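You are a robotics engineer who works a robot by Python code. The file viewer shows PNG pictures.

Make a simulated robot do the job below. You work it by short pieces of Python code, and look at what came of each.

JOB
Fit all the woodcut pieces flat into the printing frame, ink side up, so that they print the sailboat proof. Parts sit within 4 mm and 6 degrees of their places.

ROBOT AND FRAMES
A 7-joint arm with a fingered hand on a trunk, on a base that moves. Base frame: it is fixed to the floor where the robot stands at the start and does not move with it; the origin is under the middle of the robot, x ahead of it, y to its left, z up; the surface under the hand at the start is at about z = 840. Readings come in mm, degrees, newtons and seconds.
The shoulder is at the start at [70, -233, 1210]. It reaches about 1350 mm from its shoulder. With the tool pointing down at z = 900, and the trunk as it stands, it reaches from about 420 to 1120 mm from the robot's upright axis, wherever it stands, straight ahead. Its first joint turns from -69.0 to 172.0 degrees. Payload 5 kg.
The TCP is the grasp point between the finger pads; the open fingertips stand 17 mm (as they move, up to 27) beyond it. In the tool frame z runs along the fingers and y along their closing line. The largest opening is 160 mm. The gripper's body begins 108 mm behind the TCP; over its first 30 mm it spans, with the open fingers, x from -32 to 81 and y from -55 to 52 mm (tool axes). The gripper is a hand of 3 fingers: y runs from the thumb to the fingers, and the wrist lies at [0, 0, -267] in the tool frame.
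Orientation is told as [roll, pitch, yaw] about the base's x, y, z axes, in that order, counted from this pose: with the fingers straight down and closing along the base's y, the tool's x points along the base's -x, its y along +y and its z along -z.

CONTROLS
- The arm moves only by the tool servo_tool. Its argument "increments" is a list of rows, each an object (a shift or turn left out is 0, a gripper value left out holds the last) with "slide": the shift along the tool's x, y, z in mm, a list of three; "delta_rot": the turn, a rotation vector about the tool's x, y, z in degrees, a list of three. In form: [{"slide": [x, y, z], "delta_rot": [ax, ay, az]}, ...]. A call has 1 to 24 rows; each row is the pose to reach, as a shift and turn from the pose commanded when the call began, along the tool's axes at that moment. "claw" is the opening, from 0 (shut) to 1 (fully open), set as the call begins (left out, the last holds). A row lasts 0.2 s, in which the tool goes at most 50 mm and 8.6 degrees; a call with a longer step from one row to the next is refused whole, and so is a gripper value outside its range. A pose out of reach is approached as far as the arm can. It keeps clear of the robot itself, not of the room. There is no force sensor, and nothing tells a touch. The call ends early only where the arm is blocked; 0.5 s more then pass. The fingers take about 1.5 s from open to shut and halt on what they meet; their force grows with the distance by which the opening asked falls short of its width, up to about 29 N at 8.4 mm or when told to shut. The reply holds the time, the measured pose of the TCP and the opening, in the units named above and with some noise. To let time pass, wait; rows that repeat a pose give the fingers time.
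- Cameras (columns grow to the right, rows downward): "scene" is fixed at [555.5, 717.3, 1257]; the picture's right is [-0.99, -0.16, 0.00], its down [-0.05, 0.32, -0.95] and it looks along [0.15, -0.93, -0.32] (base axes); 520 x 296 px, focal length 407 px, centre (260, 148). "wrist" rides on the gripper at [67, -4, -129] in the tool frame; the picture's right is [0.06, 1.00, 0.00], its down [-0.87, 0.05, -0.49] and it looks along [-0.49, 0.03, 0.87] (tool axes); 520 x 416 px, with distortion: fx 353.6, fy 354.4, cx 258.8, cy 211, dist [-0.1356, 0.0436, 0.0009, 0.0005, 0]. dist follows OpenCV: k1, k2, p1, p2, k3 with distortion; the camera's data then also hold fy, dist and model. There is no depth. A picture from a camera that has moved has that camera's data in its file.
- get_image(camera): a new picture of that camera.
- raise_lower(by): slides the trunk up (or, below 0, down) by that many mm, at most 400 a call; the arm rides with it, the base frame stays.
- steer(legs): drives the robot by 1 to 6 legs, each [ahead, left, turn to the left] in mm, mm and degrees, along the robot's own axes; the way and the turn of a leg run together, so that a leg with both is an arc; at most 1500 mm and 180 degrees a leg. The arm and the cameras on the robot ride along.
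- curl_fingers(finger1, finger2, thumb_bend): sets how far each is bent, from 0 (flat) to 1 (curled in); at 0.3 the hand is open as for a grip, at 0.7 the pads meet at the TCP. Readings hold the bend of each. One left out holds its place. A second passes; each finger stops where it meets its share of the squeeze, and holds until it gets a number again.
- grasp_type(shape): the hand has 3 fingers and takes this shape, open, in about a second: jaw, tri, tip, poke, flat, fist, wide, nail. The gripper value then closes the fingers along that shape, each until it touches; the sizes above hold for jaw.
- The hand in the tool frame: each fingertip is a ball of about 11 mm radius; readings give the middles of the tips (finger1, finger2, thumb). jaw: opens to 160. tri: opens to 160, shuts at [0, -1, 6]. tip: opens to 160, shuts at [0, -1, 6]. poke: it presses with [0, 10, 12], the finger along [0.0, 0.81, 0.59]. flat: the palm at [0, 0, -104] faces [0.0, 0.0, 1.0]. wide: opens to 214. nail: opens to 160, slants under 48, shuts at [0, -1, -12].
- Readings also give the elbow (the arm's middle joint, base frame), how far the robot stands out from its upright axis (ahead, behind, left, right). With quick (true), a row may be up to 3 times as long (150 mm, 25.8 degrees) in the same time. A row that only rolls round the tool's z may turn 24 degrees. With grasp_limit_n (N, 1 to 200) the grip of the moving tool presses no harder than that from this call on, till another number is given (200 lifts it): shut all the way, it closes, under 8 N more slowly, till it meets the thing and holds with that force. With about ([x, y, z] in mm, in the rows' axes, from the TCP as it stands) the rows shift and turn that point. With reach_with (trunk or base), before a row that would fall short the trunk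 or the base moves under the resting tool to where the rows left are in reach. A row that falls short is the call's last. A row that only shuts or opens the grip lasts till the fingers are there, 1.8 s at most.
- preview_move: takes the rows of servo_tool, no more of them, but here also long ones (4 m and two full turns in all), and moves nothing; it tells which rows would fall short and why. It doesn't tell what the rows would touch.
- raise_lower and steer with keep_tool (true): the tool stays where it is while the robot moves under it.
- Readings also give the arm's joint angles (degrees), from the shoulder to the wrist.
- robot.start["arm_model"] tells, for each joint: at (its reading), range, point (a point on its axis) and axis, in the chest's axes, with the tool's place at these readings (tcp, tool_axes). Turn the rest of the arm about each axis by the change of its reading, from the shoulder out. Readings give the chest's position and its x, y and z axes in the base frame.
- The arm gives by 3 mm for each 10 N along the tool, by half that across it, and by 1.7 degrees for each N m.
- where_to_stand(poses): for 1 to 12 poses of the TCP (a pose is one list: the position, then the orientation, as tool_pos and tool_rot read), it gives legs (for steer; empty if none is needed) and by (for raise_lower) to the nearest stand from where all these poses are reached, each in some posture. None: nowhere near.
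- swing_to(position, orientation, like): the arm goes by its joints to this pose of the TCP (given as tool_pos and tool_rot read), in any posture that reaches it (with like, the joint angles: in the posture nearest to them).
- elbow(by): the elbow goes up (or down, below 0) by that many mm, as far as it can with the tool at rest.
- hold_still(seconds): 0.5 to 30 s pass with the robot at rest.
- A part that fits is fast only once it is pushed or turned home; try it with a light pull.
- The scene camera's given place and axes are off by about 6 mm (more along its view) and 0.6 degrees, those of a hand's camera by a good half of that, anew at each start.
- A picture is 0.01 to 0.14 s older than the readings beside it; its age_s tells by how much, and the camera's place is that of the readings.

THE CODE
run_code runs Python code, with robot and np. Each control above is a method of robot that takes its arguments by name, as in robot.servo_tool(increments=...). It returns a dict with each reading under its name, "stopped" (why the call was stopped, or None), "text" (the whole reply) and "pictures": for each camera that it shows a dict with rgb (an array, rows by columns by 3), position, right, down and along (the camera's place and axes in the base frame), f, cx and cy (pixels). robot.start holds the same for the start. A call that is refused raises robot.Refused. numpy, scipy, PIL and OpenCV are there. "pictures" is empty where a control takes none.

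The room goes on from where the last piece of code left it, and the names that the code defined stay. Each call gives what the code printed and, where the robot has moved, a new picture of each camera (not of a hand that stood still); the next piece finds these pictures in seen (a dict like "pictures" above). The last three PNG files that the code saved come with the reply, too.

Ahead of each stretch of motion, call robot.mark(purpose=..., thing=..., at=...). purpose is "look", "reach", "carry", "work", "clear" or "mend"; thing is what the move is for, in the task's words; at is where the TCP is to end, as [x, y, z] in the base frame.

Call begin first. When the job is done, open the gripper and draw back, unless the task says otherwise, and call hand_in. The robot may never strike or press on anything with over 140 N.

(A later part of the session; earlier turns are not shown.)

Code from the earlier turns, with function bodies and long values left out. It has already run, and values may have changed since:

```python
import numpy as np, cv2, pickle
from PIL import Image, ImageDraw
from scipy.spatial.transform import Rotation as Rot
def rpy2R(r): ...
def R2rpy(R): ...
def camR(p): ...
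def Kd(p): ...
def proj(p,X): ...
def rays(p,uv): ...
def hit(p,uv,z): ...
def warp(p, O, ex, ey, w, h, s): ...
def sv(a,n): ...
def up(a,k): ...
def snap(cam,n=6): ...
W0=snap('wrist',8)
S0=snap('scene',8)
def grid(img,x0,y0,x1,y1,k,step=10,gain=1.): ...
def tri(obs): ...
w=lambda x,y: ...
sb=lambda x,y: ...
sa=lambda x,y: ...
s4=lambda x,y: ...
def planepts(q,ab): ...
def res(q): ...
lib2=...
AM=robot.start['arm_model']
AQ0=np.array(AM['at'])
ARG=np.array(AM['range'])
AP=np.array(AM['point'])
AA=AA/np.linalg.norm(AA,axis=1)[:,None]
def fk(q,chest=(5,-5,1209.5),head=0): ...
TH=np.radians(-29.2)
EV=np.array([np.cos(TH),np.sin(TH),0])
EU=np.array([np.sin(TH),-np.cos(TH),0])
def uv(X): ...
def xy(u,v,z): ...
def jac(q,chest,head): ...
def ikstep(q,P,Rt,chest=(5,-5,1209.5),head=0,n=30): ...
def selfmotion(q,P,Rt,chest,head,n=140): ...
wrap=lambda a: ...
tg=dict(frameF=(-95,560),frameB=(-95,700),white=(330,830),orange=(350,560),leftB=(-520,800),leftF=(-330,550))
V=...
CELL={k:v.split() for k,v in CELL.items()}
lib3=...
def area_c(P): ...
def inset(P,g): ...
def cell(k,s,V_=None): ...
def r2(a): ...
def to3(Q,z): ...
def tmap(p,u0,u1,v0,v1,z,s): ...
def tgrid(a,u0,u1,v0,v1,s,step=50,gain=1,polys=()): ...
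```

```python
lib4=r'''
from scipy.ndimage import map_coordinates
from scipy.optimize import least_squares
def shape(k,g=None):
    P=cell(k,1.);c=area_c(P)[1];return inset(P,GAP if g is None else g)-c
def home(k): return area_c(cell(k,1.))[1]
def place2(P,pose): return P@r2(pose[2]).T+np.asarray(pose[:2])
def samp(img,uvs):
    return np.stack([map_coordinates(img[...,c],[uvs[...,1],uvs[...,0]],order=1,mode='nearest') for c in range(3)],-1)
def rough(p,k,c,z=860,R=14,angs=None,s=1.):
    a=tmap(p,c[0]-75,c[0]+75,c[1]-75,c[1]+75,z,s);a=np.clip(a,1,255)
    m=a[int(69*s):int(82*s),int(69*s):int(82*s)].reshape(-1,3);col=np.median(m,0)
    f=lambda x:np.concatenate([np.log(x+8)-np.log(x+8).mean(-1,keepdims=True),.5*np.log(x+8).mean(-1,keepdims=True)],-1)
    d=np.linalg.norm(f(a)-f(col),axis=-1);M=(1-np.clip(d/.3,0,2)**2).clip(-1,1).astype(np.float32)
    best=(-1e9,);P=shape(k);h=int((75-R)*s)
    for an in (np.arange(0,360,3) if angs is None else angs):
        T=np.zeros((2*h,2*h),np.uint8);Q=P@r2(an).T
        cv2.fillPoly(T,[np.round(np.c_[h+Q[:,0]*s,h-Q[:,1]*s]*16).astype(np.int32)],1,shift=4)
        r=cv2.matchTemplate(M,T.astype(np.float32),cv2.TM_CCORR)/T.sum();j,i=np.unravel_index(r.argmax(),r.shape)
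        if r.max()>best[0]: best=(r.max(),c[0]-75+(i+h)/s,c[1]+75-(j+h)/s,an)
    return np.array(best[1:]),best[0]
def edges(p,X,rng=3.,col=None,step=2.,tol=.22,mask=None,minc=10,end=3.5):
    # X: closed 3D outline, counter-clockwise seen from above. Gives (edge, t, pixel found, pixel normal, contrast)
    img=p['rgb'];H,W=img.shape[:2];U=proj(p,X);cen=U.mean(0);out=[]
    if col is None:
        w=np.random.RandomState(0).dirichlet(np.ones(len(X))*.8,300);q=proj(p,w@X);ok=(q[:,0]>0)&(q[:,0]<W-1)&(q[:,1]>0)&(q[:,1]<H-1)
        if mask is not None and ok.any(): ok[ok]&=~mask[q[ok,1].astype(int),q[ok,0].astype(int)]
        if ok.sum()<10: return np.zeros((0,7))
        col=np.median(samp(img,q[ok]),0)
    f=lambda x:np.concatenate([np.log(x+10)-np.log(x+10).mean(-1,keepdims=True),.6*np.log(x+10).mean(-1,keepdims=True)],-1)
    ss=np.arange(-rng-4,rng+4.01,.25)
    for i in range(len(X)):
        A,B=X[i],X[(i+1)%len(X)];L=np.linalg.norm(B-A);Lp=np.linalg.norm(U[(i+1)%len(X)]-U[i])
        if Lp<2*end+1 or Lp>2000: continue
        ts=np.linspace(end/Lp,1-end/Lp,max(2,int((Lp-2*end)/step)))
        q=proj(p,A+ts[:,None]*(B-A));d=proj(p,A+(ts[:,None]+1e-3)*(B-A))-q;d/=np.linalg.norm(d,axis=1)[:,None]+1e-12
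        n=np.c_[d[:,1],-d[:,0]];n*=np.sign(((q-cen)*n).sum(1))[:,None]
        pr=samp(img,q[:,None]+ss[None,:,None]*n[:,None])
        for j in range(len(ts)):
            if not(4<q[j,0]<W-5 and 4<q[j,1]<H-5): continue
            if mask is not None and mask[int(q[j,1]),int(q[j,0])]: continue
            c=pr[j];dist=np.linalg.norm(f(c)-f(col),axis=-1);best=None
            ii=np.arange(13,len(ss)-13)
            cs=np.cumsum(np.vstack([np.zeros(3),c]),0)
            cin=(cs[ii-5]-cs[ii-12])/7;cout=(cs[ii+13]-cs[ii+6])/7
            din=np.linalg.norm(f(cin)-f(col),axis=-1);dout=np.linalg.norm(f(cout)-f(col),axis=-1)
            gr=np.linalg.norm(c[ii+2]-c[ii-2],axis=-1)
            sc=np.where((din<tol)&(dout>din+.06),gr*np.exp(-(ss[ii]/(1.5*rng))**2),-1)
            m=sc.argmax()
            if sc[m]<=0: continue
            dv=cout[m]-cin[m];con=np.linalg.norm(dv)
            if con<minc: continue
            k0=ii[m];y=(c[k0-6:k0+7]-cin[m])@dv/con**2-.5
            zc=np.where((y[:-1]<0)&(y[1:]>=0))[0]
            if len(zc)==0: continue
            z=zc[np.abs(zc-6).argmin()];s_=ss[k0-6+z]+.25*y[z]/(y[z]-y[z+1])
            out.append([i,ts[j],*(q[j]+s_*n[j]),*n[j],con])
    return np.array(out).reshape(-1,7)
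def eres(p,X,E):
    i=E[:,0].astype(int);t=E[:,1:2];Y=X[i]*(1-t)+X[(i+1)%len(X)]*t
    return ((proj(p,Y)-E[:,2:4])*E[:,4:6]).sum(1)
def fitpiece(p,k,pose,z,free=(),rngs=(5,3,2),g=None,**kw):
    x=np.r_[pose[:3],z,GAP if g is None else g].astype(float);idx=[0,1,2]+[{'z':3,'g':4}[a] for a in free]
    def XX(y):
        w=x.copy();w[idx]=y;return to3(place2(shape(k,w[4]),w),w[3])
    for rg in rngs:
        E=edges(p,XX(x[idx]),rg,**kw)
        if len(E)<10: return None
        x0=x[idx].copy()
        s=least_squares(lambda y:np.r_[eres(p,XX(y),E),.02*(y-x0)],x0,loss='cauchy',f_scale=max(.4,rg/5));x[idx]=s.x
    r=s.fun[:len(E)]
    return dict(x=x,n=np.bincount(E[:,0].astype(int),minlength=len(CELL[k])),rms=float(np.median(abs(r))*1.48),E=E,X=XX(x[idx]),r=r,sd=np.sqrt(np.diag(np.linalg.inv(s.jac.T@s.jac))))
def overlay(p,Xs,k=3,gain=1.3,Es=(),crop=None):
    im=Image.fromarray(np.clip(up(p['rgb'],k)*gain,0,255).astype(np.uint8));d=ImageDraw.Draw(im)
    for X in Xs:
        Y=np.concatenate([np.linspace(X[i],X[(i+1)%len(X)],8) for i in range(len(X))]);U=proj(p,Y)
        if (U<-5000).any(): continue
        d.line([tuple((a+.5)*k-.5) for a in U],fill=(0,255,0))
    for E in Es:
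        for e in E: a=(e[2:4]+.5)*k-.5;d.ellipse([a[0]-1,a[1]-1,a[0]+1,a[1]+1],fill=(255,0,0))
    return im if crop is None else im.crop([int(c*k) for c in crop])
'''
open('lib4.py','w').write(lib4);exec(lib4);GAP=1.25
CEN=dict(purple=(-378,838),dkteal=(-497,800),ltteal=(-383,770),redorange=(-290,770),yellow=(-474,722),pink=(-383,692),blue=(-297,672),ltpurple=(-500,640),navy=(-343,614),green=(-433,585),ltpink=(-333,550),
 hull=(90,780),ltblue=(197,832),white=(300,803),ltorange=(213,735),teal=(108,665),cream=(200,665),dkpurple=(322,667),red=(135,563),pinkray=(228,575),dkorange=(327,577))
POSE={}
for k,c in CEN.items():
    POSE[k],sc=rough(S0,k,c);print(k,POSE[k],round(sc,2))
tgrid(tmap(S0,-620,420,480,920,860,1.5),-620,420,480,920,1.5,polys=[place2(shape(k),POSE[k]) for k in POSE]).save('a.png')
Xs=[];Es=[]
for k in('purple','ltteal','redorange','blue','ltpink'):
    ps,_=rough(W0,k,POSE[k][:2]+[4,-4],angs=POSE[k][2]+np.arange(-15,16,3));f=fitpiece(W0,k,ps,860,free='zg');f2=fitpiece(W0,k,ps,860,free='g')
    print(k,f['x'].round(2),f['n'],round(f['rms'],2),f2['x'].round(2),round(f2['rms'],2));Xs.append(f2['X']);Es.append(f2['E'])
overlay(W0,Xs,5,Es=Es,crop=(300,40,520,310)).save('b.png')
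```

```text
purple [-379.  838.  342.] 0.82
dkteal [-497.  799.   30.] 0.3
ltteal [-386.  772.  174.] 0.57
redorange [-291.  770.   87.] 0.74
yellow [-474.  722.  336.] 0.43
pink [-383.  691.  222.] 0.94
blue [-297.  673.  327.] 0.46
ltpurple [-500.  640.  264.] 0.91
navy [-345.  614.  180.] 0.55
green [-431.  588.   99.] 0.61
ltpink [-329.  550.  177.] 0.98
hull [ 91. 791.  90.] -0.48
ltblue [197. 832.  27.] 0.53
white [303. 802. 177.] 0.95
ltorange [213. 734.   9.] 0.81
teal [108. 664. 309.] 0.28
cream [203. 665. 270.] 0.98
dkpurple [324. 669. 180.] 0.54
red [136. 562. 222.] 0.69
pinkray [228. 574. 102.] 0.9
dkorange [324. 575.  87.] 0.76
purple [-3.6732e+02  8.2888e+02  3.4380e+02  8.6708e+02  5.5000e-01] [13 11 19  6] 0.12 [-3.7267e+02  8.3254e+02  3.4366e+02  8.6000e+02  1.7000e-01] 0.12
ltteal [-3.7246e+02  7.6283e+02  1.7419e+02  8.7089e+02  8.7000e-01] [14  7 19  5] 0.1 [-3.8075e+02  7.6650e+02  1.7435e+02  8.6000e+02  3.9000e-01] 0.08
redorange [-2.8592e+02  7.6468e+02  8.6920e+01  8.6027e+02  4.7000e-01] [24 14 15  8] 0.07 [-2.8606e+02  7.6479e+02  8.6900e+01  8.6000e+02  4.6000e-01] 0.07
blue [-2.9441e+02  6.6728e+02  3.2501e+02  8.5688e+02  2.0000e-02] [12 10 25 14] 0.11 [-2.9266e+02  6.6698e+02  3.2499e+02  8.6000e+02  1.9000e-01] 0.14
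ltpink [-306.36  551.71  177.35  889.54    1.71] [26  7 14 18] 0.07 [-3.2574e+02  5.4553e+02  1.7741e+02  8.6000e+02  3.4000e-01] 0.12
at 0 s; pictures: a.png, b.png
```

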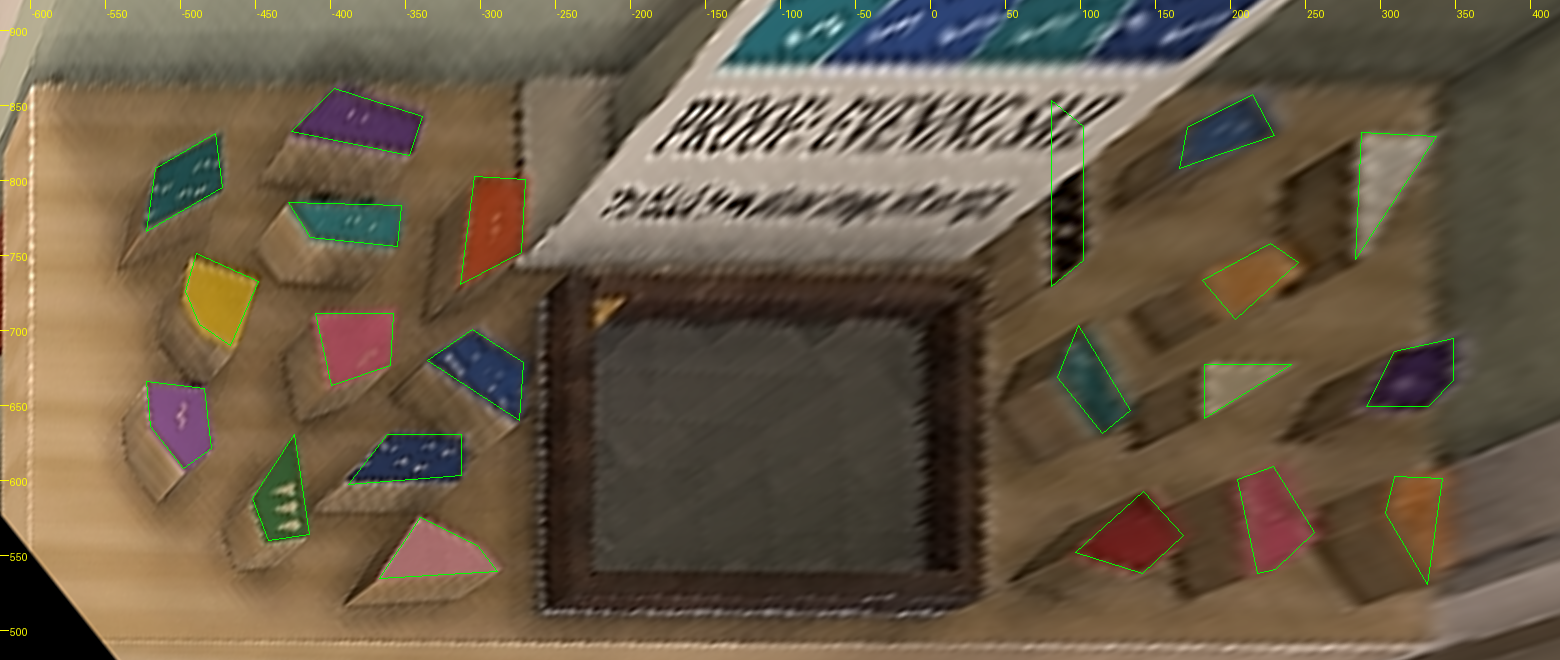

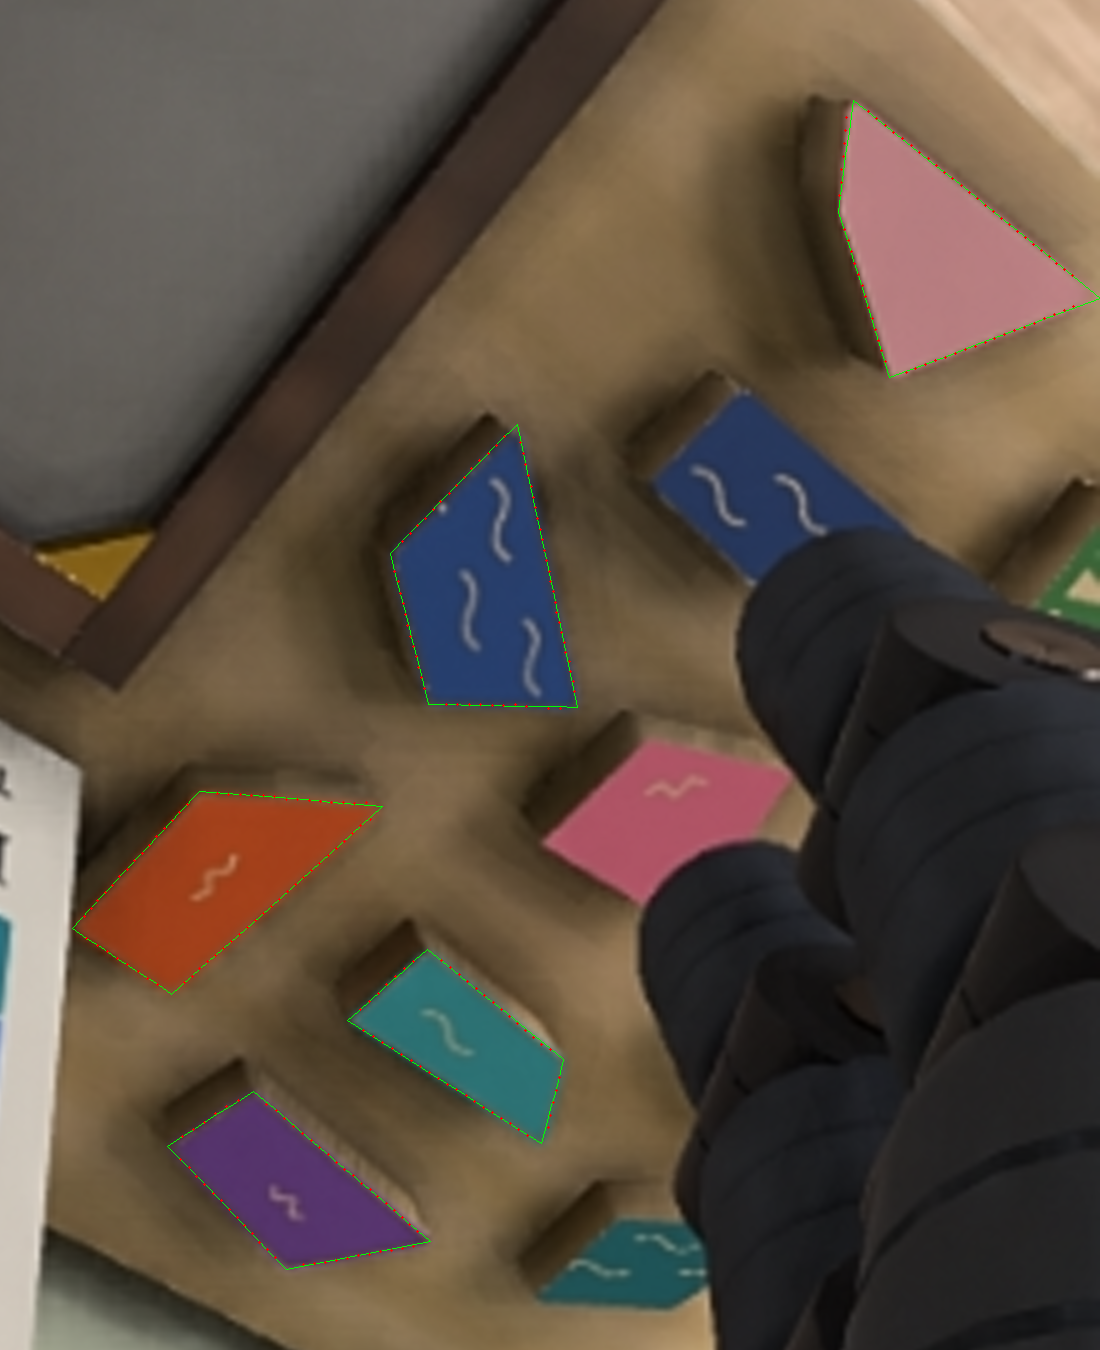

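```python
LOG=[]
def brief(r):
    print('stop:',r['stopped'],'t',r['t'],'uvz',uv(r['tool_pos']).round(1),r['tool_pos'][2],'rot',r['tool_rot'],'w',r['grip_width'],'q',r['joint angles'],'elb',uv(r['elbow']).round(),r['elbow'][2])
VIEWS=[dict(W0,rdg={k:v for k,v in robot.start.items() if k not in('pictures','text')},tag='start')]
D=xy(-400,35,0)[:2];phi=-29.0
d=r2(-phi/2)@D/np.sinc(np.radians(phi/2)/np.pi);print(d)
robot.mark(purpose='reach',thing='woodcut pieces',at=[float(a) for a in xy(-160,686,1124)])
r=robot.steer(legs=[[float(d[0]),float(d[1]),phi]]);print(r['text']);LAST=r
if r['stopped'] is None:
    r=robot.raise_lower(by=200,keep_tool=True);print(r['text']);LAST=r
brief(r)
```

```text
[136.81326585 382.09108792]
t: 2.6
tool_pos: [680.5, -191.2, 1123.7]
tool_rot: [0.2, 0.1, -28.8]
grip_width: 159.9
shape: jaw
bend: [0.3, 0.3, 0.3]
fingertips: [[15.3, 89.9, 6.7], [-15.5, 89.3, 6.6], [-0.2, -91.7, 4.6]]
joint angles: [133.3, 43.2, -113.2, 116.6, -83.7, 30.6, 68.7]
elbow: [290.4, -374.7, 1493.0]
trunk travel left (down, up): [-600.0, 340.0]
robot x, y, heading: [227.1, 337.6, -28.6]
stands out: [712.0, 280.0, 280.0, 692.0]
chest position: [227.3, 328.4, 1210.0]
chest axes: [[0.8768, -0.4808, -0.0035], [0.4808, 0.8768, 0.0049], [0.0007, -0.006, 1.0]]
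t: 6.3
tool_pos: [680.3, -189.9, 1124.6]
tool_rot: [0.1, 0.1, -28.7]
grip_width: 159.9
shape: jaw
bend: [0.3, 0.3, 0.3]
fingertips: [[15.3, 89.9, 6.7], [-15.5, 89.3, 6.6], [-0.2, -91.7, 4.6]]
joint angles: [118.8, 44.4, -118.7, 121.6, -73.0, 13.0, 74.0]
elbow: [333.5, -411.2, 1597.7]
trunk travel left (down, up): [-800.0, 140.0]
robot x, y, heading: [226.8, 337.2, -28.6]
stands out: [705.0, 280.0, 280.0, 703.0]
chest position: [229.6, 325.8, 1410.2]
chest axes: [[0.877, -0.4805, -0.0042], [0.4805, 0.877, 0.0042], [0.0017, -0.0057, 1.0]]
stop: None t 6.3 uvz [-166.1  686.5] 1124.6 rot [0.1, 0.1, -28.7] w 159.9 q [118.8, 44.4, -118.7, 121.6, -73.0, 13.0, 74.0] elb [196. 492.] 1597.7
at 6 s; pictures: scene, wrist
```

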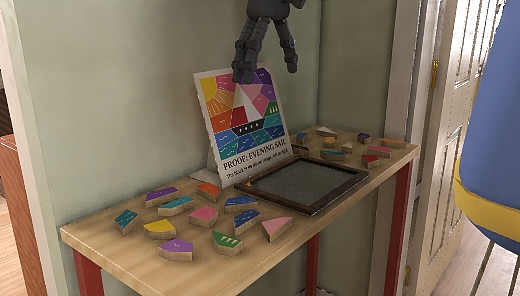

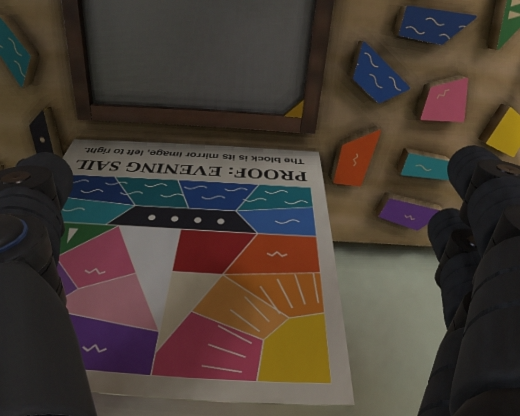

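```python
def snap(cam='wrist',n=8,tag=''):
    ps=[robot.get_image(camera=cam)['pictures'][cam] for i in range(n)]
    p=dict(ps[-1]); p['rgb']=np.mean([q['rgb'] for q in ps],0).astype(np.float32)
    for k in('position','right','down','along'): p[k]=np.mean([q[k] for q in ps],0)
    p['spread']=np.ptp([q['position'] for q in ps],axis=0)
    p['rdg']={k:v for k,v in LAST.items() if k not in('pictures','text')};p['tag']=tag
    if cam=='wrist': VIEWS.append(p)
    return p
W1=snap(n=12,tag='stand');S1=snap('scene',4)
for p in VIEWS:
    R=rpy2R(p['rdg']['tool_rot']);print(R.T@(p['position']-p['rdg']['tool_pos']),(R.T@camR(p)).T.round(4),p.get('spread'))
tgrid(tmap(W1,-520,150,540,920,860,2.2),-520,150,540,920,2.2,gain=1.6).save('a.png')
Xs=[];Es=[]
for k in('purple','ltteal','redorange','blue','navy','pink'):
    ps,_=rough(W1,k,POSE[k][:2]+[4,-4],angs=POSE[k][2]+np.arange(-15,16,3));f2=fitpiece(W1,k,ps,860,free='g')
    print(k,f2['x'].round(2).tolist(),f2['n'],round(f2['rms'],2));Xs.append(f2['X']);Es.append(f2['E'])
overlay(W1,Xs,3,1.6,Es=Es).save('b.png')
grid(S1['rgb'],210,0,330,100,10,10,1.5).save('c.png')
```

```text
[  65.64815149   -5.32386834 -128.26253012] [[ 0.0618  0.9981 -0.003 ]
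 [-0.8681  0.0522 -0.4936]
 [-0.4925  0.0331  0.8697]] None
[  64.1657096    -4.80143953 -127.59677852] [[ 6.090e-02  9.981e-01  6.000e-04]
 [-8.691e-01  5.330e-02 -4.918e-01]
 [-4.910e-01  2.950e-02  8.707e-01]] [0. 0. 0.]
purple [-372.91, 833.76, 343.68, 860.0, 0.23] [17 11 23  7] 0.13
ltteal [-380.78, 767.72, 174.05, 860.0, 0.46] [17  8 21  0] 0.12
redorange [-286.12, 765.8, 86.96, 860.0, 0.41] [27 17 16 10] 0.09
blue [-292.71, 668.08, 325.05, 860.0, 0.19] [14 14 30 16] 0.14
navy [-340.48, 609.6, 175.4, 860.0, 0.26] [32 12 19 18] 0.18
pink [-378.67, 687.07, 223.53, 860.0, -0.01] [15 13 18 19] 0.24
at 6 s; pictures: a.png, b.png, c.png
```

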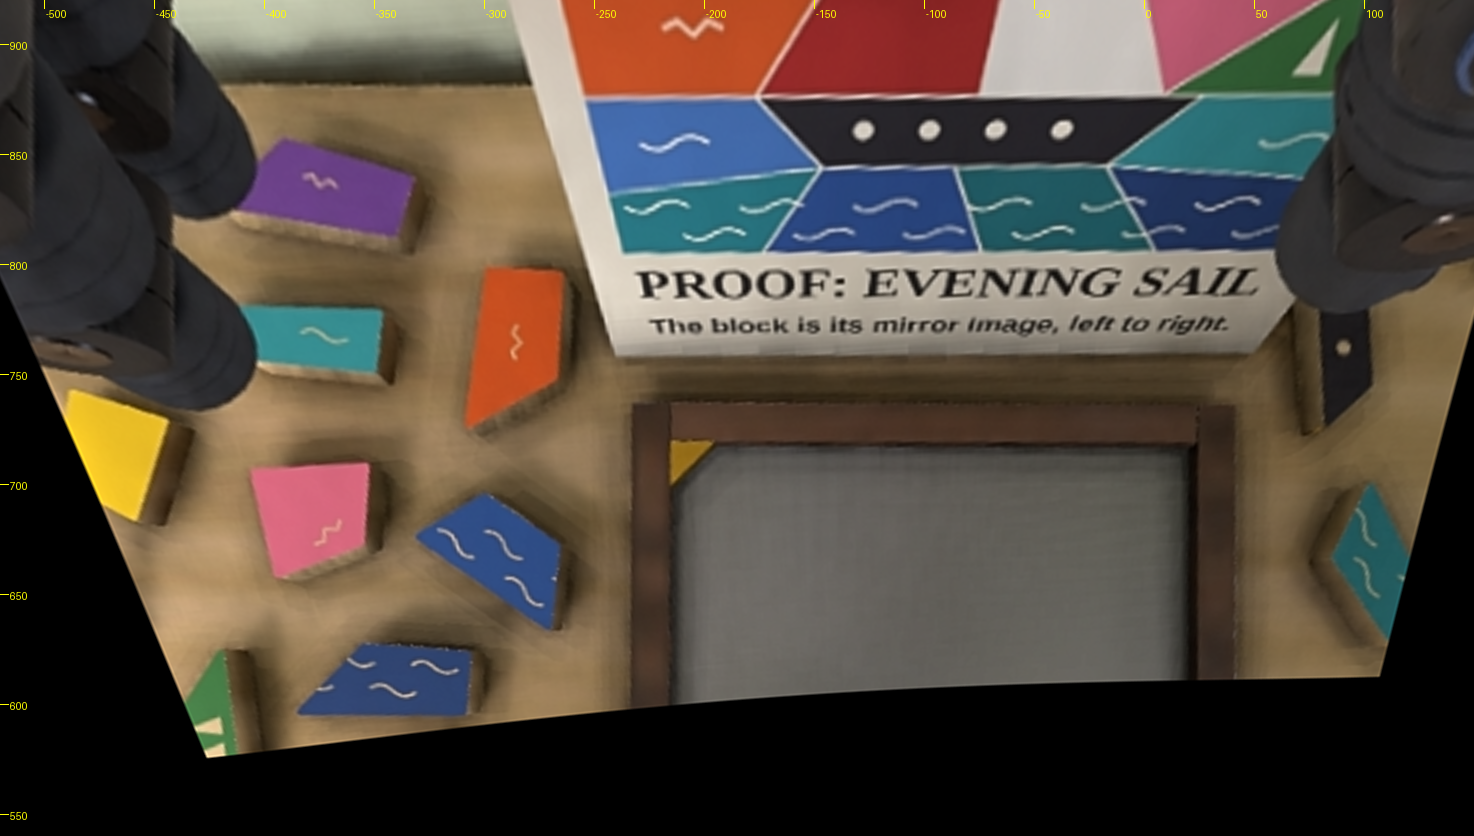

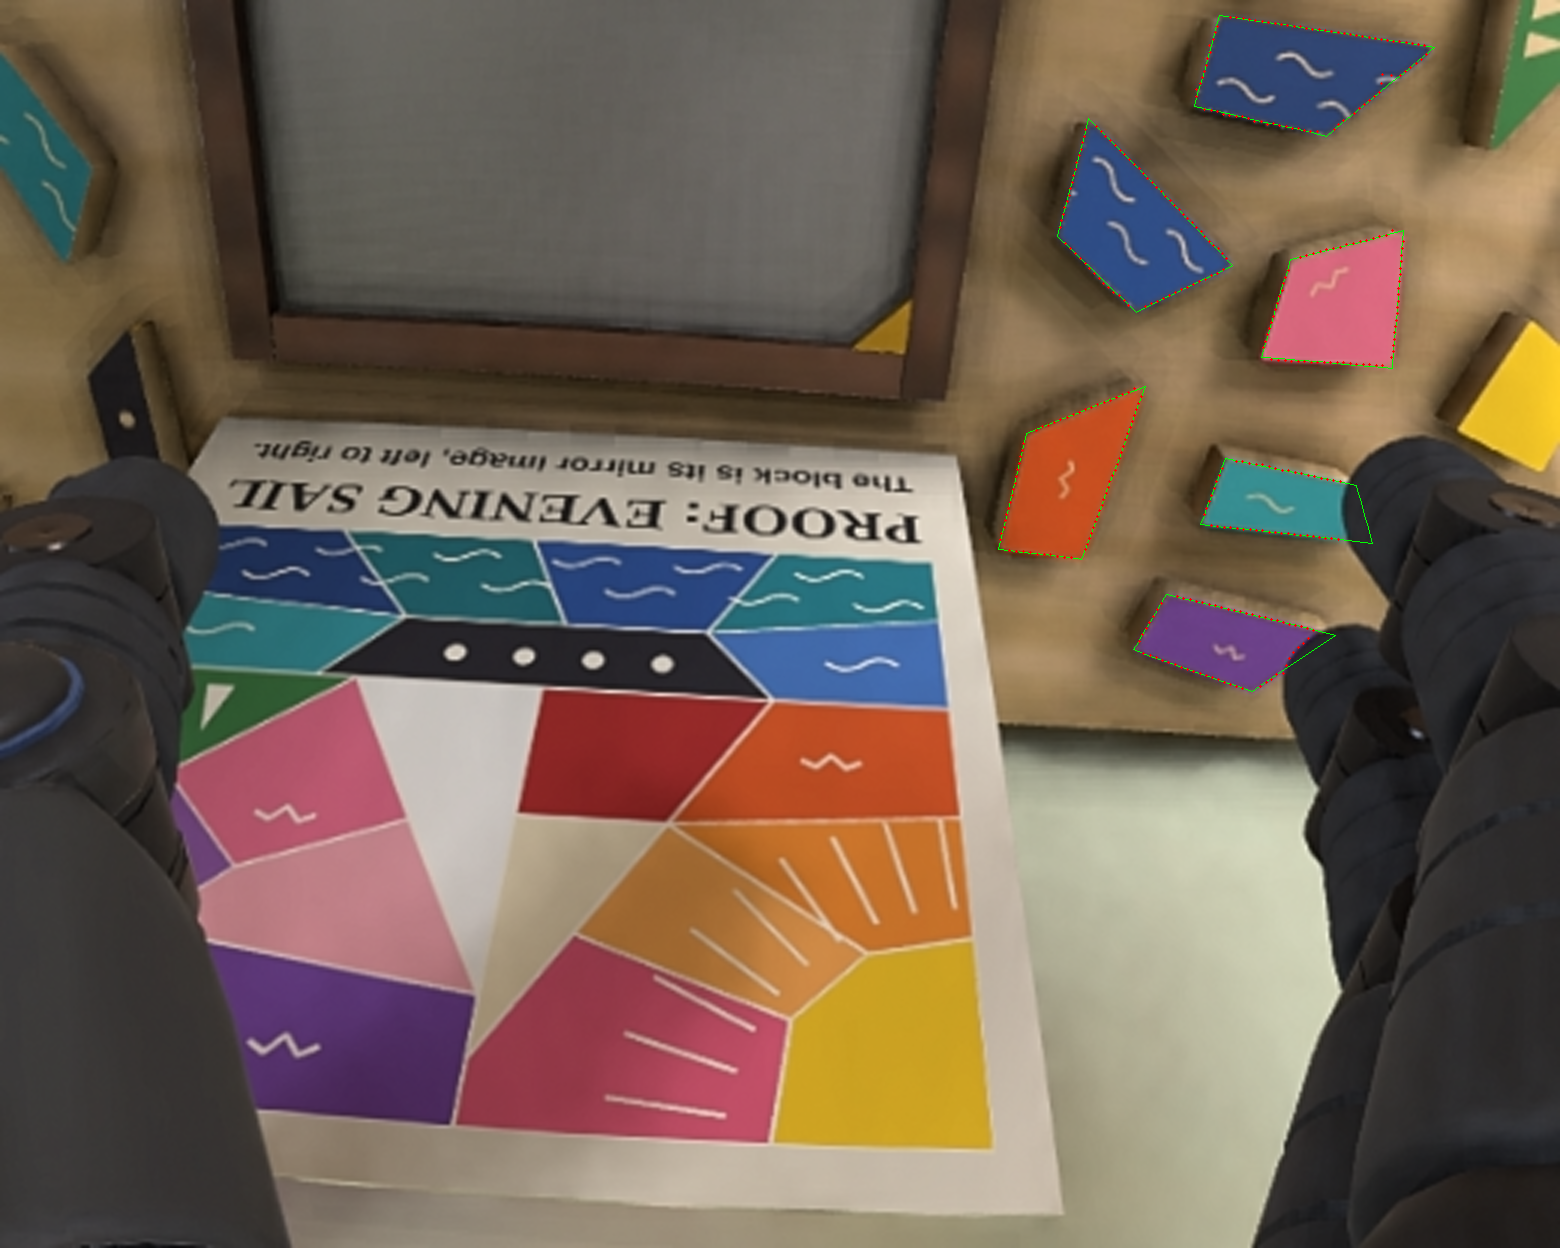

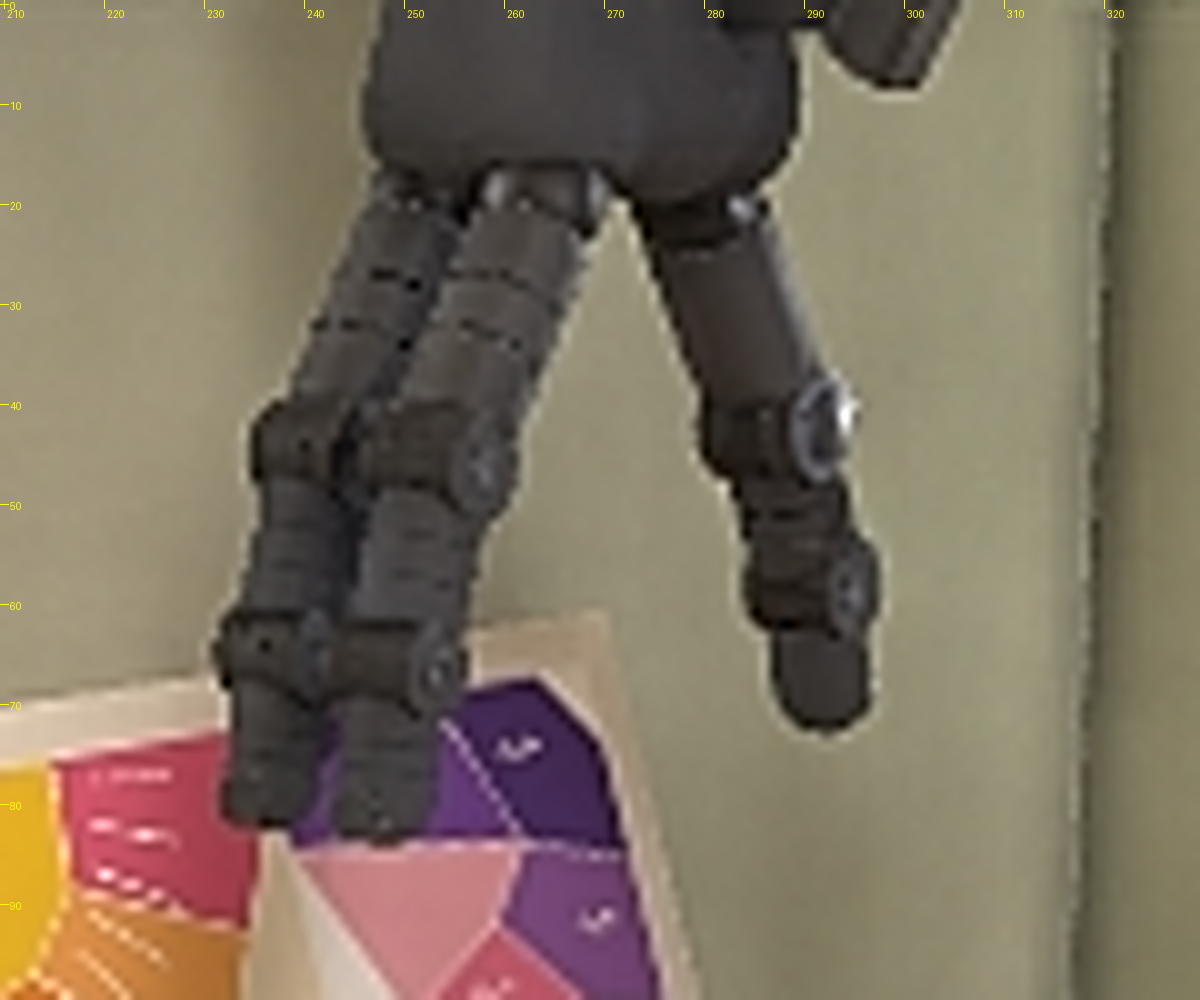

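```python
grid(S0['rgb'],0,0,130,296,4,20,1.2).save('a.png')
grid(W0['rgb'],380,280,470,416,8,10,1.8).save('b.png')
lib5=r'''
def segd(P,q):
    A=P;B=np.roll(P,-1,0);D=B-A;t=np.clip(((q-A)*D).sum(1)/(D*D).sum(1),0,1);C_=A+t[:,None]*D;d=np.linalg.norm(q-C_,axis=1);i=d.argmin()
    ins=np.all(D[:,0]*(q-A)[:,1]-D[:,1]*(q-A)[:,0]>0)
    return (-d[i] if ins else d[i]),C_[i]
def grasp(k,e,s):
    # two fingers on edge e, s = shift along the edge from the centroid. Piece axes.
    P=shape(k);A,B=P[e],P[(e+1)%len(P)];L=np.linalg.norm(B-A);t=(B-A)/L;n=np.array([t[1],-t[0]]);d=n@A
    m=min(s-15-A@t,B@t-s-15);lo,hi=0.,120.
    for i in range(25):
        md=(lo+hi)/2
        if segd(P,t*s-n*md)[0]<11: lo=md
        else: hi=md
    c=t*s-n*lo;cp=segd(P,c)[1];al=np.degrees(np.arcsin(np.clip((c-cp)@t/11,-1,1)));w=d+lo-11
    vd=np.linalg.norm(P-cp,axis=1).min()
    return dict(k=k,e=e,s=s,n=n,t=t,w=w,al=al,m=m,vd=vd,c=t*s+n*(d-w/2))
def tipsxy(G,pose,extra=0):
    h=(G['w']+extra)/2+11
    return place2(np.array([G['c']+G['n']*h+15*G['t'],G['c']+G['n']*h-15*G['t'],G['c']-G['n']*h]),pose)
def gpsi(G,th):
    n=r2(th)@G['n'];return float(wrap(np.degrees(np.arctan2(n[1],n[0]))-180))   # 0: fingers to the left, camera toward the robot
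'''
open('lib5.py','w').write(lib5);exec(lib5);GAP=.4
for k in('purple','ltteal','redorange','blue','navy','pink'):
    ps,_=rough(W1,k,POSE[k][:2]+[4,-4],angs=POSE[k][2]+np.arange(-15,16,3));POSE[k]=fitpiece(W1,k,ps,860)['x'][:3]
POSE['ltpink']=np.array([-325.7,546.3,177.4])
for k in('dkteal','yellow','ltpurple','green'): POSE[k]=POSE[k]+[5,-4,0]
for k in CELL:
    print(k,POSE[k].round(),'home',home(k).round())
    for e in range(len(CELL[k])):
        c=[grasp(k,e,s) for s in range(-12,13,1)];c=[g for g in c if g['m']>2.5 and abs(g['al'])<33]
        if not c: continue
        g=min(c,key=lambda g:abs(g['al'])+.7*abs(g['s'])+3*max(0,6-g['m'])+2*max(0,6-g['vd']))
        T=tipsxy(g,POSE[k],9);cl=[(round(min(segd(place2(shape(j),POSE[j]),q)[0] for q in T)-11),j) for j in CELL if j!=k];cl=[a for a in cl if a[0]<3]
        print(f"    e{e} s{g['s']} w{g['w']:.0f} al{g['al']:.0f} m{g['m']:.0f} vd{g['vd']:.0f} psi pick {gpsi(g,POSE[k][2]):.0f} place {gpsi(g,0):.0f}",cl)
```

```text
yellow [-469.  718.  336.] home [99. 69.]
    e0 s0 w45 al11 m6 vd7 psi pick -114 place -90 []
    e4 s0 w45 al-8 m6 vd8 psi pick 156 place -180 []
pinkray [228. 574. 102.] home [40. 72.]
    e0 s0 w40 al-20 m17 vd12 psi pick 12 place -90 []
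    e2 s-3 w62 al-23 m3 vd0 psi pick 134 place 32 []
    e3 s0 w40 al20 m8 vd24 psi pick -148 place 110 []
purple [-373.  834.  344.] home [-33.  72.]
    e0 s0 w33 al-6 m10 vd40 psi pick -106 place -90 []
    e2 s0 w33 al6 m22 vd21 psi pick 80 place 96 []
dkpurple [324. 669. 180.] home [-93.  69.]
    e0 s-12 w39 al-13 m5 vd5 psi pick 90 place -90 []
    e3 s-8 w41 al-24 m3 vd0 psi pick -77 place 103 []
    e4 s12 w39 al18 m6 vd6 psi pick -27 place 153 []
ltorange [213. 734.   9.] home [58. 40.]
    e0 s0 w30 al-14 m9 vd20 psi pick -61 place -70 []
    e1 s-2 w54 al-16 m3 vd11 psi pick 41 place 32 []
    e2 s0 w30 al14 m11 vd23 psi pick 133 place 124 []
dkorange [324. 575.  87.] home [92. 24.]
    e2 s7 w35 al6 m7 vd6 psi pick 172 place 85 []
cream [203. 665. 270.] home [18. 34.]
    e0 s0 w27 al-32 m6 vd18 psi pick -90 place 0 []
    e2 s-11 w32 al0 m5 vd0 psi pick 122 place -148 []
white [303. 802. 177.] home [-13.   0.]
    e0 s0 w37 al-31 m28 vd13 psi pick 146 place -31 []
    e2 s0 w37 al31 m15 vd28 psi pick -3 place -180 []
ltpink [-326.  546.  177.] home [-35.  41.]
    e0 s-9 w41 al1 m17 vd0 psi pick 94 place -84 [(-4, 'navy')]
    e2 s0 w37 al-30 m6 vd26 psi pick -116 place 67 [(1, 'navy')]
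ltpurple [-495.  636.  264.] home [-96.  27.]
    e0 s-1 w40 al2 m6 vd1 psi pick -173 place -77 []
    e3 s9 w38 al31 m3 vd12 psi pick 38 place 134 []
pink [-379.  687.  223.] home [-55.   5.]
    e0 s-4 w46 al19 m6 vd12 psi pick 110 place -113 []
    e1 s4 w50 al-16 m3 vd13 psi pick 177 place -46 [(-4, 'blue')]
    e2 s0 w45 al-19 m11 vd14 psi pick -89 place 48 []
    e3 s0 w49 al16 m10 vd12 psi pick 13 place 150 []
green [-426.  584.   99.] home [-92. -15.]
    e2 s3 w36 al-0 m15 vd0 psi pick -171 place 90 []
redorange [-286.  766.   87.] home [87. -9.]
    e0 s0 w38 al-5 m16 vd15 psi pick -8 place -95 []
    e2 s4 w38 al5 m7 vd29 psi pick 177 place 90 []
    e3 s-3 w62 al-31 m3 vd21 psi pick -93 place -180 []
red [136. 562. 222.] home [ 31. -11.]
    e0 s7 w42 al0 m4 vd19 psi pick 132 place -90 []
    e1 s-2 w53 al-31 m6 vd18 psi pick -138 place 0 []
    e2 s0 w42 al0 m11 vd13 psi pick -48 place 90 []
    e3 s-5 w54 al-10 m3 vd0 psi pick 73 place -149 []
hull [ 91. 791.  90.] home [  5. -41.]
    e0 s0 w23 al0 m49 vd45 psi pick 0 place -90 []
    e2 s0 w23 al0 m30 vd51 psi pick -180 place 90 []
ltteal [-381.  768.  174.] home [-86. -44.]
    e0 s0 w27 al-4 m11 vd33 psi pick 84 place -90 []
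    e2 s0 w27 al4 m20 vd28 psi pick -92 place 94 []
ltblue [197. 832.  27.] home [ 91. -45.]
    e0 s0 w29 al8 m6 vd27 psi pick -63 place -90 []
    e2 s0 w29 al-8 m16 vd25 psi pick 109 place 82 []
teal [108. 664. 309.] home [ 89. -74.]
    e0 s0 w30 al-8 m14 vd14 psi pick -149 place -98 []
    e2 s3 w30 al8 m6 vd30 psi pick 39 place 90 []
blue [-293.  668.  325.] home [ 30. -74.]
    e0 s1 w35 al0 m6 vd36 psi pick -125 place -90 []
    e2 s0 w35 al-0 m22 vd20 psi pick 55 place 90 [(1, 'navy')]
dkteal [-492.  795.   30.] home [-28. -73.]
    e0 s-8 w35 al0 m6 vd12 psi pick -60 place -90 []
    e2 s-1 w35 al0 m6 vd12 psi pick 120 place 90 [(1, 'yellow')]
    e3 s11 w45 al15 m4 vd4 psi pick -173 place 157 []
navy [-340.  610.  175.] home [-86. -72.]
    e0 s0 w32 al4 m17 vd15 psi pick 90 place -86 [(0, 'ltpink')]
    e2 s-4 w31 al-4 m6 vd30 psi pick -95 place 90 [(-3, 'ltpink')]
at 6 s; pictures: a.png, b.png
```

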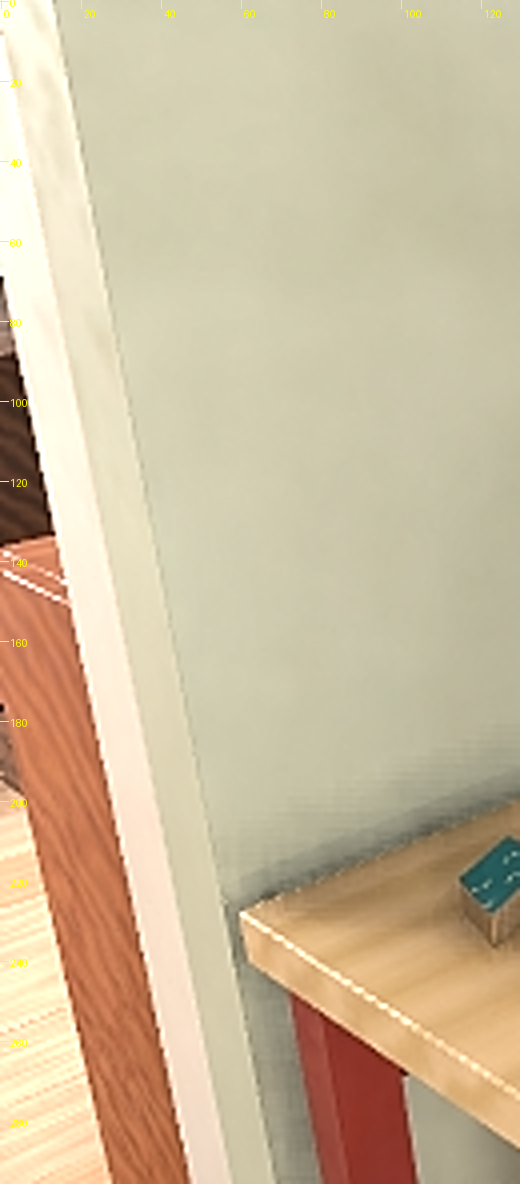

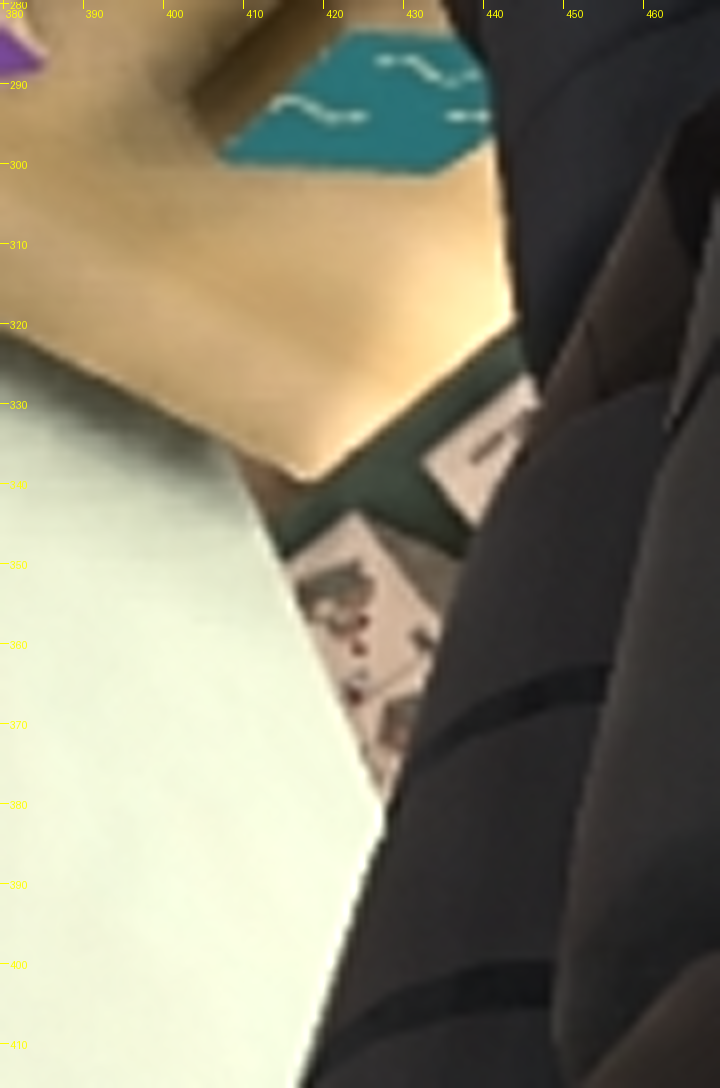

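```python
def ray2(p,px): r=rays(p,px)[0];return uv(p['position']),uv(r)
for sp in([(220+.5)/4-.5,(900+.5)/4-.5],[(100+.5)/4-.5,(260+.5)/4-.5]):
    for wp in([380+290/8,280+570/8],[380+380/8,280+800/8]):
        a,da=ray2(S0,sp);b,db=ray2(W0,wp);t=np.linalg.solve(np.c_[da,-db],b-a);print('wall corner',a+t[0]*da)
print('table BL',uv(hit(W0,[380+310/8,280+480/8],840)),uv(hit(S0,[240/4,913/4],840)))
a,da=ray2(S0,sa(296,300));print('room corner at v=905:',a+da*(905-a[1])/da[1],'v=915',a+da*(915-a[1])/da[1])
print('table BR',uv(hit(S0,sa(283,624),840)),'FR',uv(hit(S0,sa(800,727),840)))
for px in(sa(650,350),sa(765,350),sa(822,350)):
    a,da=ray2(S0,px);print('casing at u=430',a+da*(430-a[0])/da[0])
for n,px in dict(cBL=w(959,457),cBR=w(222,418),cTL=w(1063,1214)).items():
    if n!='cTL': print(n,uv(hit(W1,px,842)))
X,e=tri([(W1,w(1063,1214)),(S0,sb(128,188))]);print('card TL',uv(X),X[2],e)
```

```text
wall corner [-587.46102898  911.53145361]
wall corner [-586.70251568  913.43345567]
wall corner [-587.92765446  911.78489693]
wall corner [-587.16959749  913.68924447]
table BL [[-579.52011742  893.5749475 ]] [[-584.49433311  896.85305921]]
room corner at v=905: [413.43770405 905.        ] v=915 [430.45762224 915.        ]
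table BR [[402.76885698 897.02316043]] FR [[397.72579247 507.41873121]]
casing at u=430 [430.         644.23884372]
casing at u=430 [430.         569.26552414]
casing at u=430 [430.         533.98788708]
cBL [[-245.42391612  765.11041819]]
cBR [[ 59.28662299 766.50824453]]
card TL [-245.43667409  855.78810253] 1111.6388104553198 [1.6377676269831598, 1.6377676269833497]
at 6 s; pictures: none, as the robot has not moved
```

```python
lib6=r'''
THD=-29.2
def toolR(psi): return rpy2R([0,0,THD+psi])
def campose(p): return camR(p),np.asarray(p['position'],float)
def mount_nominal():
    ts=[];Rs=[]
    for p in VIEWS:
        R=rpy2R(p['rdg']['tool_rot']);ts.append(R.T@(p['position']-p['rdg']['tool_pos']));Rs.append(R.T@camR(p))
    return Rot.from_matrix(np.array(Rs)).mean().as_matrix(),np.mean(ts,0),np.std(ts,0)
def toolpose(p):
    R=camR(p)@MN[0].T;return R,p['position']-R@MN[1]
def now():
    p=robot.get_image(camera='wrist')['pictures']['wrist'];R,t=toolpose(p)
    y=R2rpy(R)[2]-THD;y=ST['psi']+wrap(y-ST['psi'])
    return R,t,float(y)
def smooth(pts,r=25):
    # polyline with rounded corners; r may be a list
    pts=[np.asarray(a,float) for a in pts];out=[pts[0]]
    for i in range(1,len(pts)-1):
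        a,b,c=pts[i-1:i+2];ri=r[i-1] if hasattr(r,'__len__') else r
        la,lc=np.linalg.norm(a-b),np.linalg.norm(c-b)
        if la<1e-6 or lc<1e-6: continue
        A=b+(a-b)/la*min(ri,la*(.5 if i>1 else .9));C_=b+(c-b)/lc*min(ri,lc*(.5 if i<len(pts)-2 else .9))
        for t in np.linspace(0,1,12): out.append((1-t)**2*A+2*t*(1-t)*b+t*t*C_)
    out.append(pts[-1]);return np.array(out)
def plan(wps,r=25,vmax=45,v0=12,v1=10,acc=14,wmax=8.3):
    # wps: (u,v,z,psi) from the present pose on; rows evenly timed, easing in and out
    R,t,psi=now();K=vmax/wmax
    P=np.array([np.r_[uv(t),t[2],psi]]+[list(a) for a in wps],float);P[:,3]*=K
    Q=smooth(P,r);D=np.diff(Q,axis=0);ds=np.maximum(np.linalg.norm(D[:,:3],axis=1),abs(D[:,3]));s=np.r_[0,np.cumsum(ds)];L=s[-1]
    for n in range(1,80):
        st=np.array([min(vmax,v0+acc*i,v1+acc*(n-1-i)) for i in range(n)],float)
        if st.sum()>=L: break
    ss=np.cumsum(st)*L/st.sum();W=np.array([np.interp(ss,s,Q[:,j]) for j in range(4)]).T;W[:,3]/=K
    return R,t,psi,W
def run(pl,claw=None,tilt=None,**kw):
    global LAST
    R,t,psi,W=pl;n=len(W);E0=R@toolR(psi).T;e0=Rot.from_matrix(E0).as_rotvec();e1=np.zeros(3) if tilt is None else np.asarray(tilt)
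    poses=[(Rot.from_rotvec(e0+(e1-e0)*(i+1)/n).as_matrix()@toolR(a[3]),xy(*a[:3])) for i,a in enumerate(W)]
    while poses:
        m=len(poses) if len(poses)<=24 else min(24,(len(poses)+1)//2)
        part,poses=poses[:m],poses[m:]
        rows=[dict(slide=[round(float(x),2) for x in R.T@(b-t)],delta_rot=[round(float(x),3) for x in Rot.from_matrix(R.T@A).as_rotvec(degrees=True)]) for A,b in part]
        a=dict(kw)
        if claw is not None: a['claw']=float(claw)
        LAST=robot.servo_tool(increments=rows,**a);LOG.append({k:v for k,v in LAST.items() if k not in('pictures',)})
        R,t=part[-1]
        if LAST['stopped']: break
    ST['psi']=float(W[-1,3]);brief(LAST)
    if LAST['stopped']: print(LAST['text']);raise RuntimeError('stopped')
    return LAST
def mark(purpose,thing,q): robot.mark(purpose=purpose,thing=thing,at=[round(float(a),1) for a in xy(*q[:3])])
NAME=dict(yellow='yellow sun',pinkray='pink sunray',purple='purple sky',dkpurple='dark purple corner',ltorange='light orange sunray',dkorange='dark orange sunray',cream='cream sail',white='white sail',ltpink='light pink sky',ltpurple='light purple sky',pink='pink sky',green='green island',redorange='orange sky',red='red sail',hull='black hull',ltteal='light teal sea',ltblue='light blue sea',teal='teal sea',blue='blue sea',dkteal='dark teal sea',navy='navy sea')
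NAME={k:v+' woodcut piece' for k,v in NAME.items()}
'''
open('lib6.py','w').write(lib6);exec(lib6)
ST=dict(psi=0.);MN=mount_nominal();print(MN,now())
G=grasp('yellow',4,0);c=place2(G['c'],POSE['yellow']);print(c,gpsi(G,POSE['yellow'][2]))
mark('reach',NAME['yellow'],[c[0],c[1],872])
pl=plan([(-335,700,1020,80)]);print(len(pl[3]))
run(pl,claw=0.7);W2=snap(tag='way');print(LAST['fingertips'])
```

```text
(array([[ 0.06133728, -0.86857879, -0.49174039],
       [ 0.99811633,  0.05276754,  0.03129492],
       [-0.00123418, -0.49273367,  0.8701793 ]]), array([  64.90693054,   -5.06265394, -127.92965432]), array([0.74122094, 0.2612144 , 0.3328758 ])) (array([[-8.76925774e-01,  4.80619928e-01, -2.38135662e-03],
       [ 4.80618475e-01,  8.76929001e-01,  1.18647204e-03],
       [ 2.65852279e-03, -1.04076076e-04, -9.99996461e-01]]), array([ 680.84712656, -190.20409697, 1124.197715  ]), 0.47408562938804266)
[-470.42975585  718.63656832] 156.0
13
stop: None t 10.0 uvz [-337.7  698.3] 1021.5 rot [0.3, -0.3, 50.7] w 110.6 q [110.7, 25.0, -121.1, 115.7, -62.3, 7.6, 8.0] elb [ 30. 604.] 1576.0
[[15.5, 67.7, 6.0], [-14.7, 67.0, 6.3], [-0.2, -67.6, 5.8]]
at 10 s; pictures: scene, wrist
```

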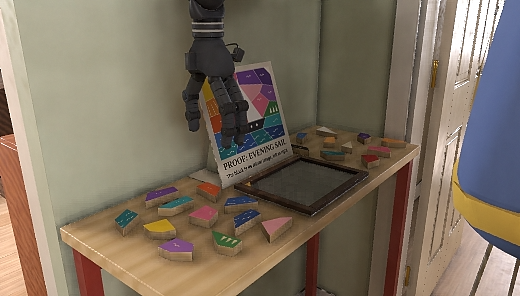

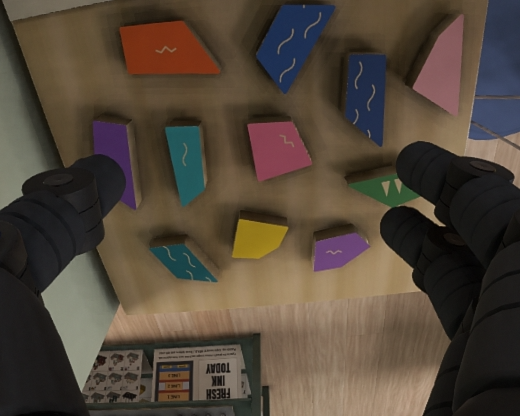

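```python
def darkmask(p,th=52):
    g=cv2.GaussianBlur(p['rgb'],(0,0),1.2);m=((g.max(-1)<th)&(g.max(-1)-g.min(-1)<14)).astype(np.uint8)
    m=cv2.morphologyEx(m,cv2.MORPH_CLOSE,np.ones((7,7),np.uint8));m=cv2.morphologyEx(m,cv2.MORPH_OPEN,np.ones((9,9),np.uint8))
    n,l=cv2.connectedComponents(m);keep=set(l[-1])|set(l[150:,0])|set(l[150:,-1]);keep.discard(0)
    return cv2.dilate(np.isin(l,list(keep)).astype(np.uint8),np.ones((11,11),np.uint8))>0
LEFT='purple ltteal redorange blue navy pink ltpink dkteal yellow ltpurple green'.split()
OBS=[]  # (view index, piece, instance, edge points)
for vi,p in enumerate(VIEWS):
    p['mask']=darkmask(p);Xs=[];Es=[]
    for k in LEFT:
        q=proj(p,xy(*POSE[k][:2],860))
        if not(5<q[0]<515 and 5<q[1]<410) or p['mask'][int(q[1]),int(q[0])]: continue
        ps,sc=rough(p,k,POSE[k][:2],R=8,angs=POSE[k][2]+np.arange(-6,7,3));f=fitpiece(p,k,ps,860,free='g',mask=p['mask'])
        if f is None: continue
        print(vi,k,f['x'].round(2).tolist(),f['n'],round(f['rms'],2));Xs.append(f['X']);Es.append(f['E'])
        if (f['n']>2).sum()>=3 and f['rms']<.8: OBS.append((vi,k,0,f['E']))
        if vi==2: POSE[k]=f['x'][:3]
overlay(W2,Xs,3,1.5,Es=Es).save('b.png')
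```

```text
0 purple [-372.67, 832.54, 343.66, 860.0, 0.17] [13 11 19  6] 0.12
0 ltteal [-380.75, 766.5, 174.36, 860.0, 0.39] [14  7 19  5] 0.08
0 redorange [-286.07, 764.8, 86.9, 860.0, 0.46] [24 14 15  8] 0.07
0 blue [-292.66, 666.98, 324.98, 860.0, 0.19] [12 10 25 14] 0.14
0 navy [-340.48, 608.72, 175.47, 860.0, 0.06] [16 10  8  0] 0.09
0 pink [-378.64, 686.14, 223.42, 860.0, -0.15] [ 8 11  7  2] 0.18
0 ltpink [-325.74, 545.53, 177.41, 860.0, 0.34] [26  7 13 18] 0.12
0 dkteal [-489.45, 794.62, 26.79, 860.0, 0.62] [9 0 3 7] 0.12
1 purple [-372.95, 833.79, 343.6, 860.0, 0.22] [17  2 20  7] 0.08
1 ltteal [-380.78, 767.72, 174.05, 860.0, 0.45] [15  8 20  0] 0.12
1 redorange [-286.12, 765.8, 86.96, 860.0, 0.41] [27 17 16 10] 0.09
1 blue [-292.71, 668.08, 325.05, 860.0, 0.19] [14 14 30 16] 0.14
1 navy [-340.48, 609.6, 175.4, 860.0, 0.26] [32 12 19 18] 0.18
1 pink [-378.67, 687.07, 223.53, 860.0, -0.01] [15 13 18 19] 0.24
1 yellow [-469.64, 715.51, 342.53, 860.0, 0.25] [ 5  0  0  2 18] 0.05
2 ltteal [-378.12, 768.84, 174.33, 860.0, 0.39] [28 13 37 11] 0.13
2 redorange [-283.64, 767.24, 87.11, 860.0, 0.54] [42 29 28 20] 0.14
2 blue [-289.97, 669.53, 325.04, 860.0, 0.28] [25 21 48 23] 0.2
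2 navy [-337.17, 611.08, 175.23, 860.0, 0.29] [43 15 28 18] 0.15
2 pink [-375.5, 688.46, 223.78, 860.0, 0.06] [20 18 26 25] 0.36
2 ltpink [-322.33, 548.02, 177.25, 860.0, 0.38] [48 13 25 23] 0.18
2 dkteal [-486.56, 796.63, 26.19, 860.0, 0.72] [17 14 21 13] 0.13
2 yellow [-465.56, 717.04, 342.19, 860.0, 0.46] [16  9  7  8 21] 0.3
2 ltpurple [-490.17, 636.77, 264.88, 860.0, 0.64] [17 12 11 13  6] 0.26
2 green [-423.29, 584.39, 98.7, 860.0, 0.32] [ 4  0 21 20] 0.22
at 10 s; pictures: b.png
```

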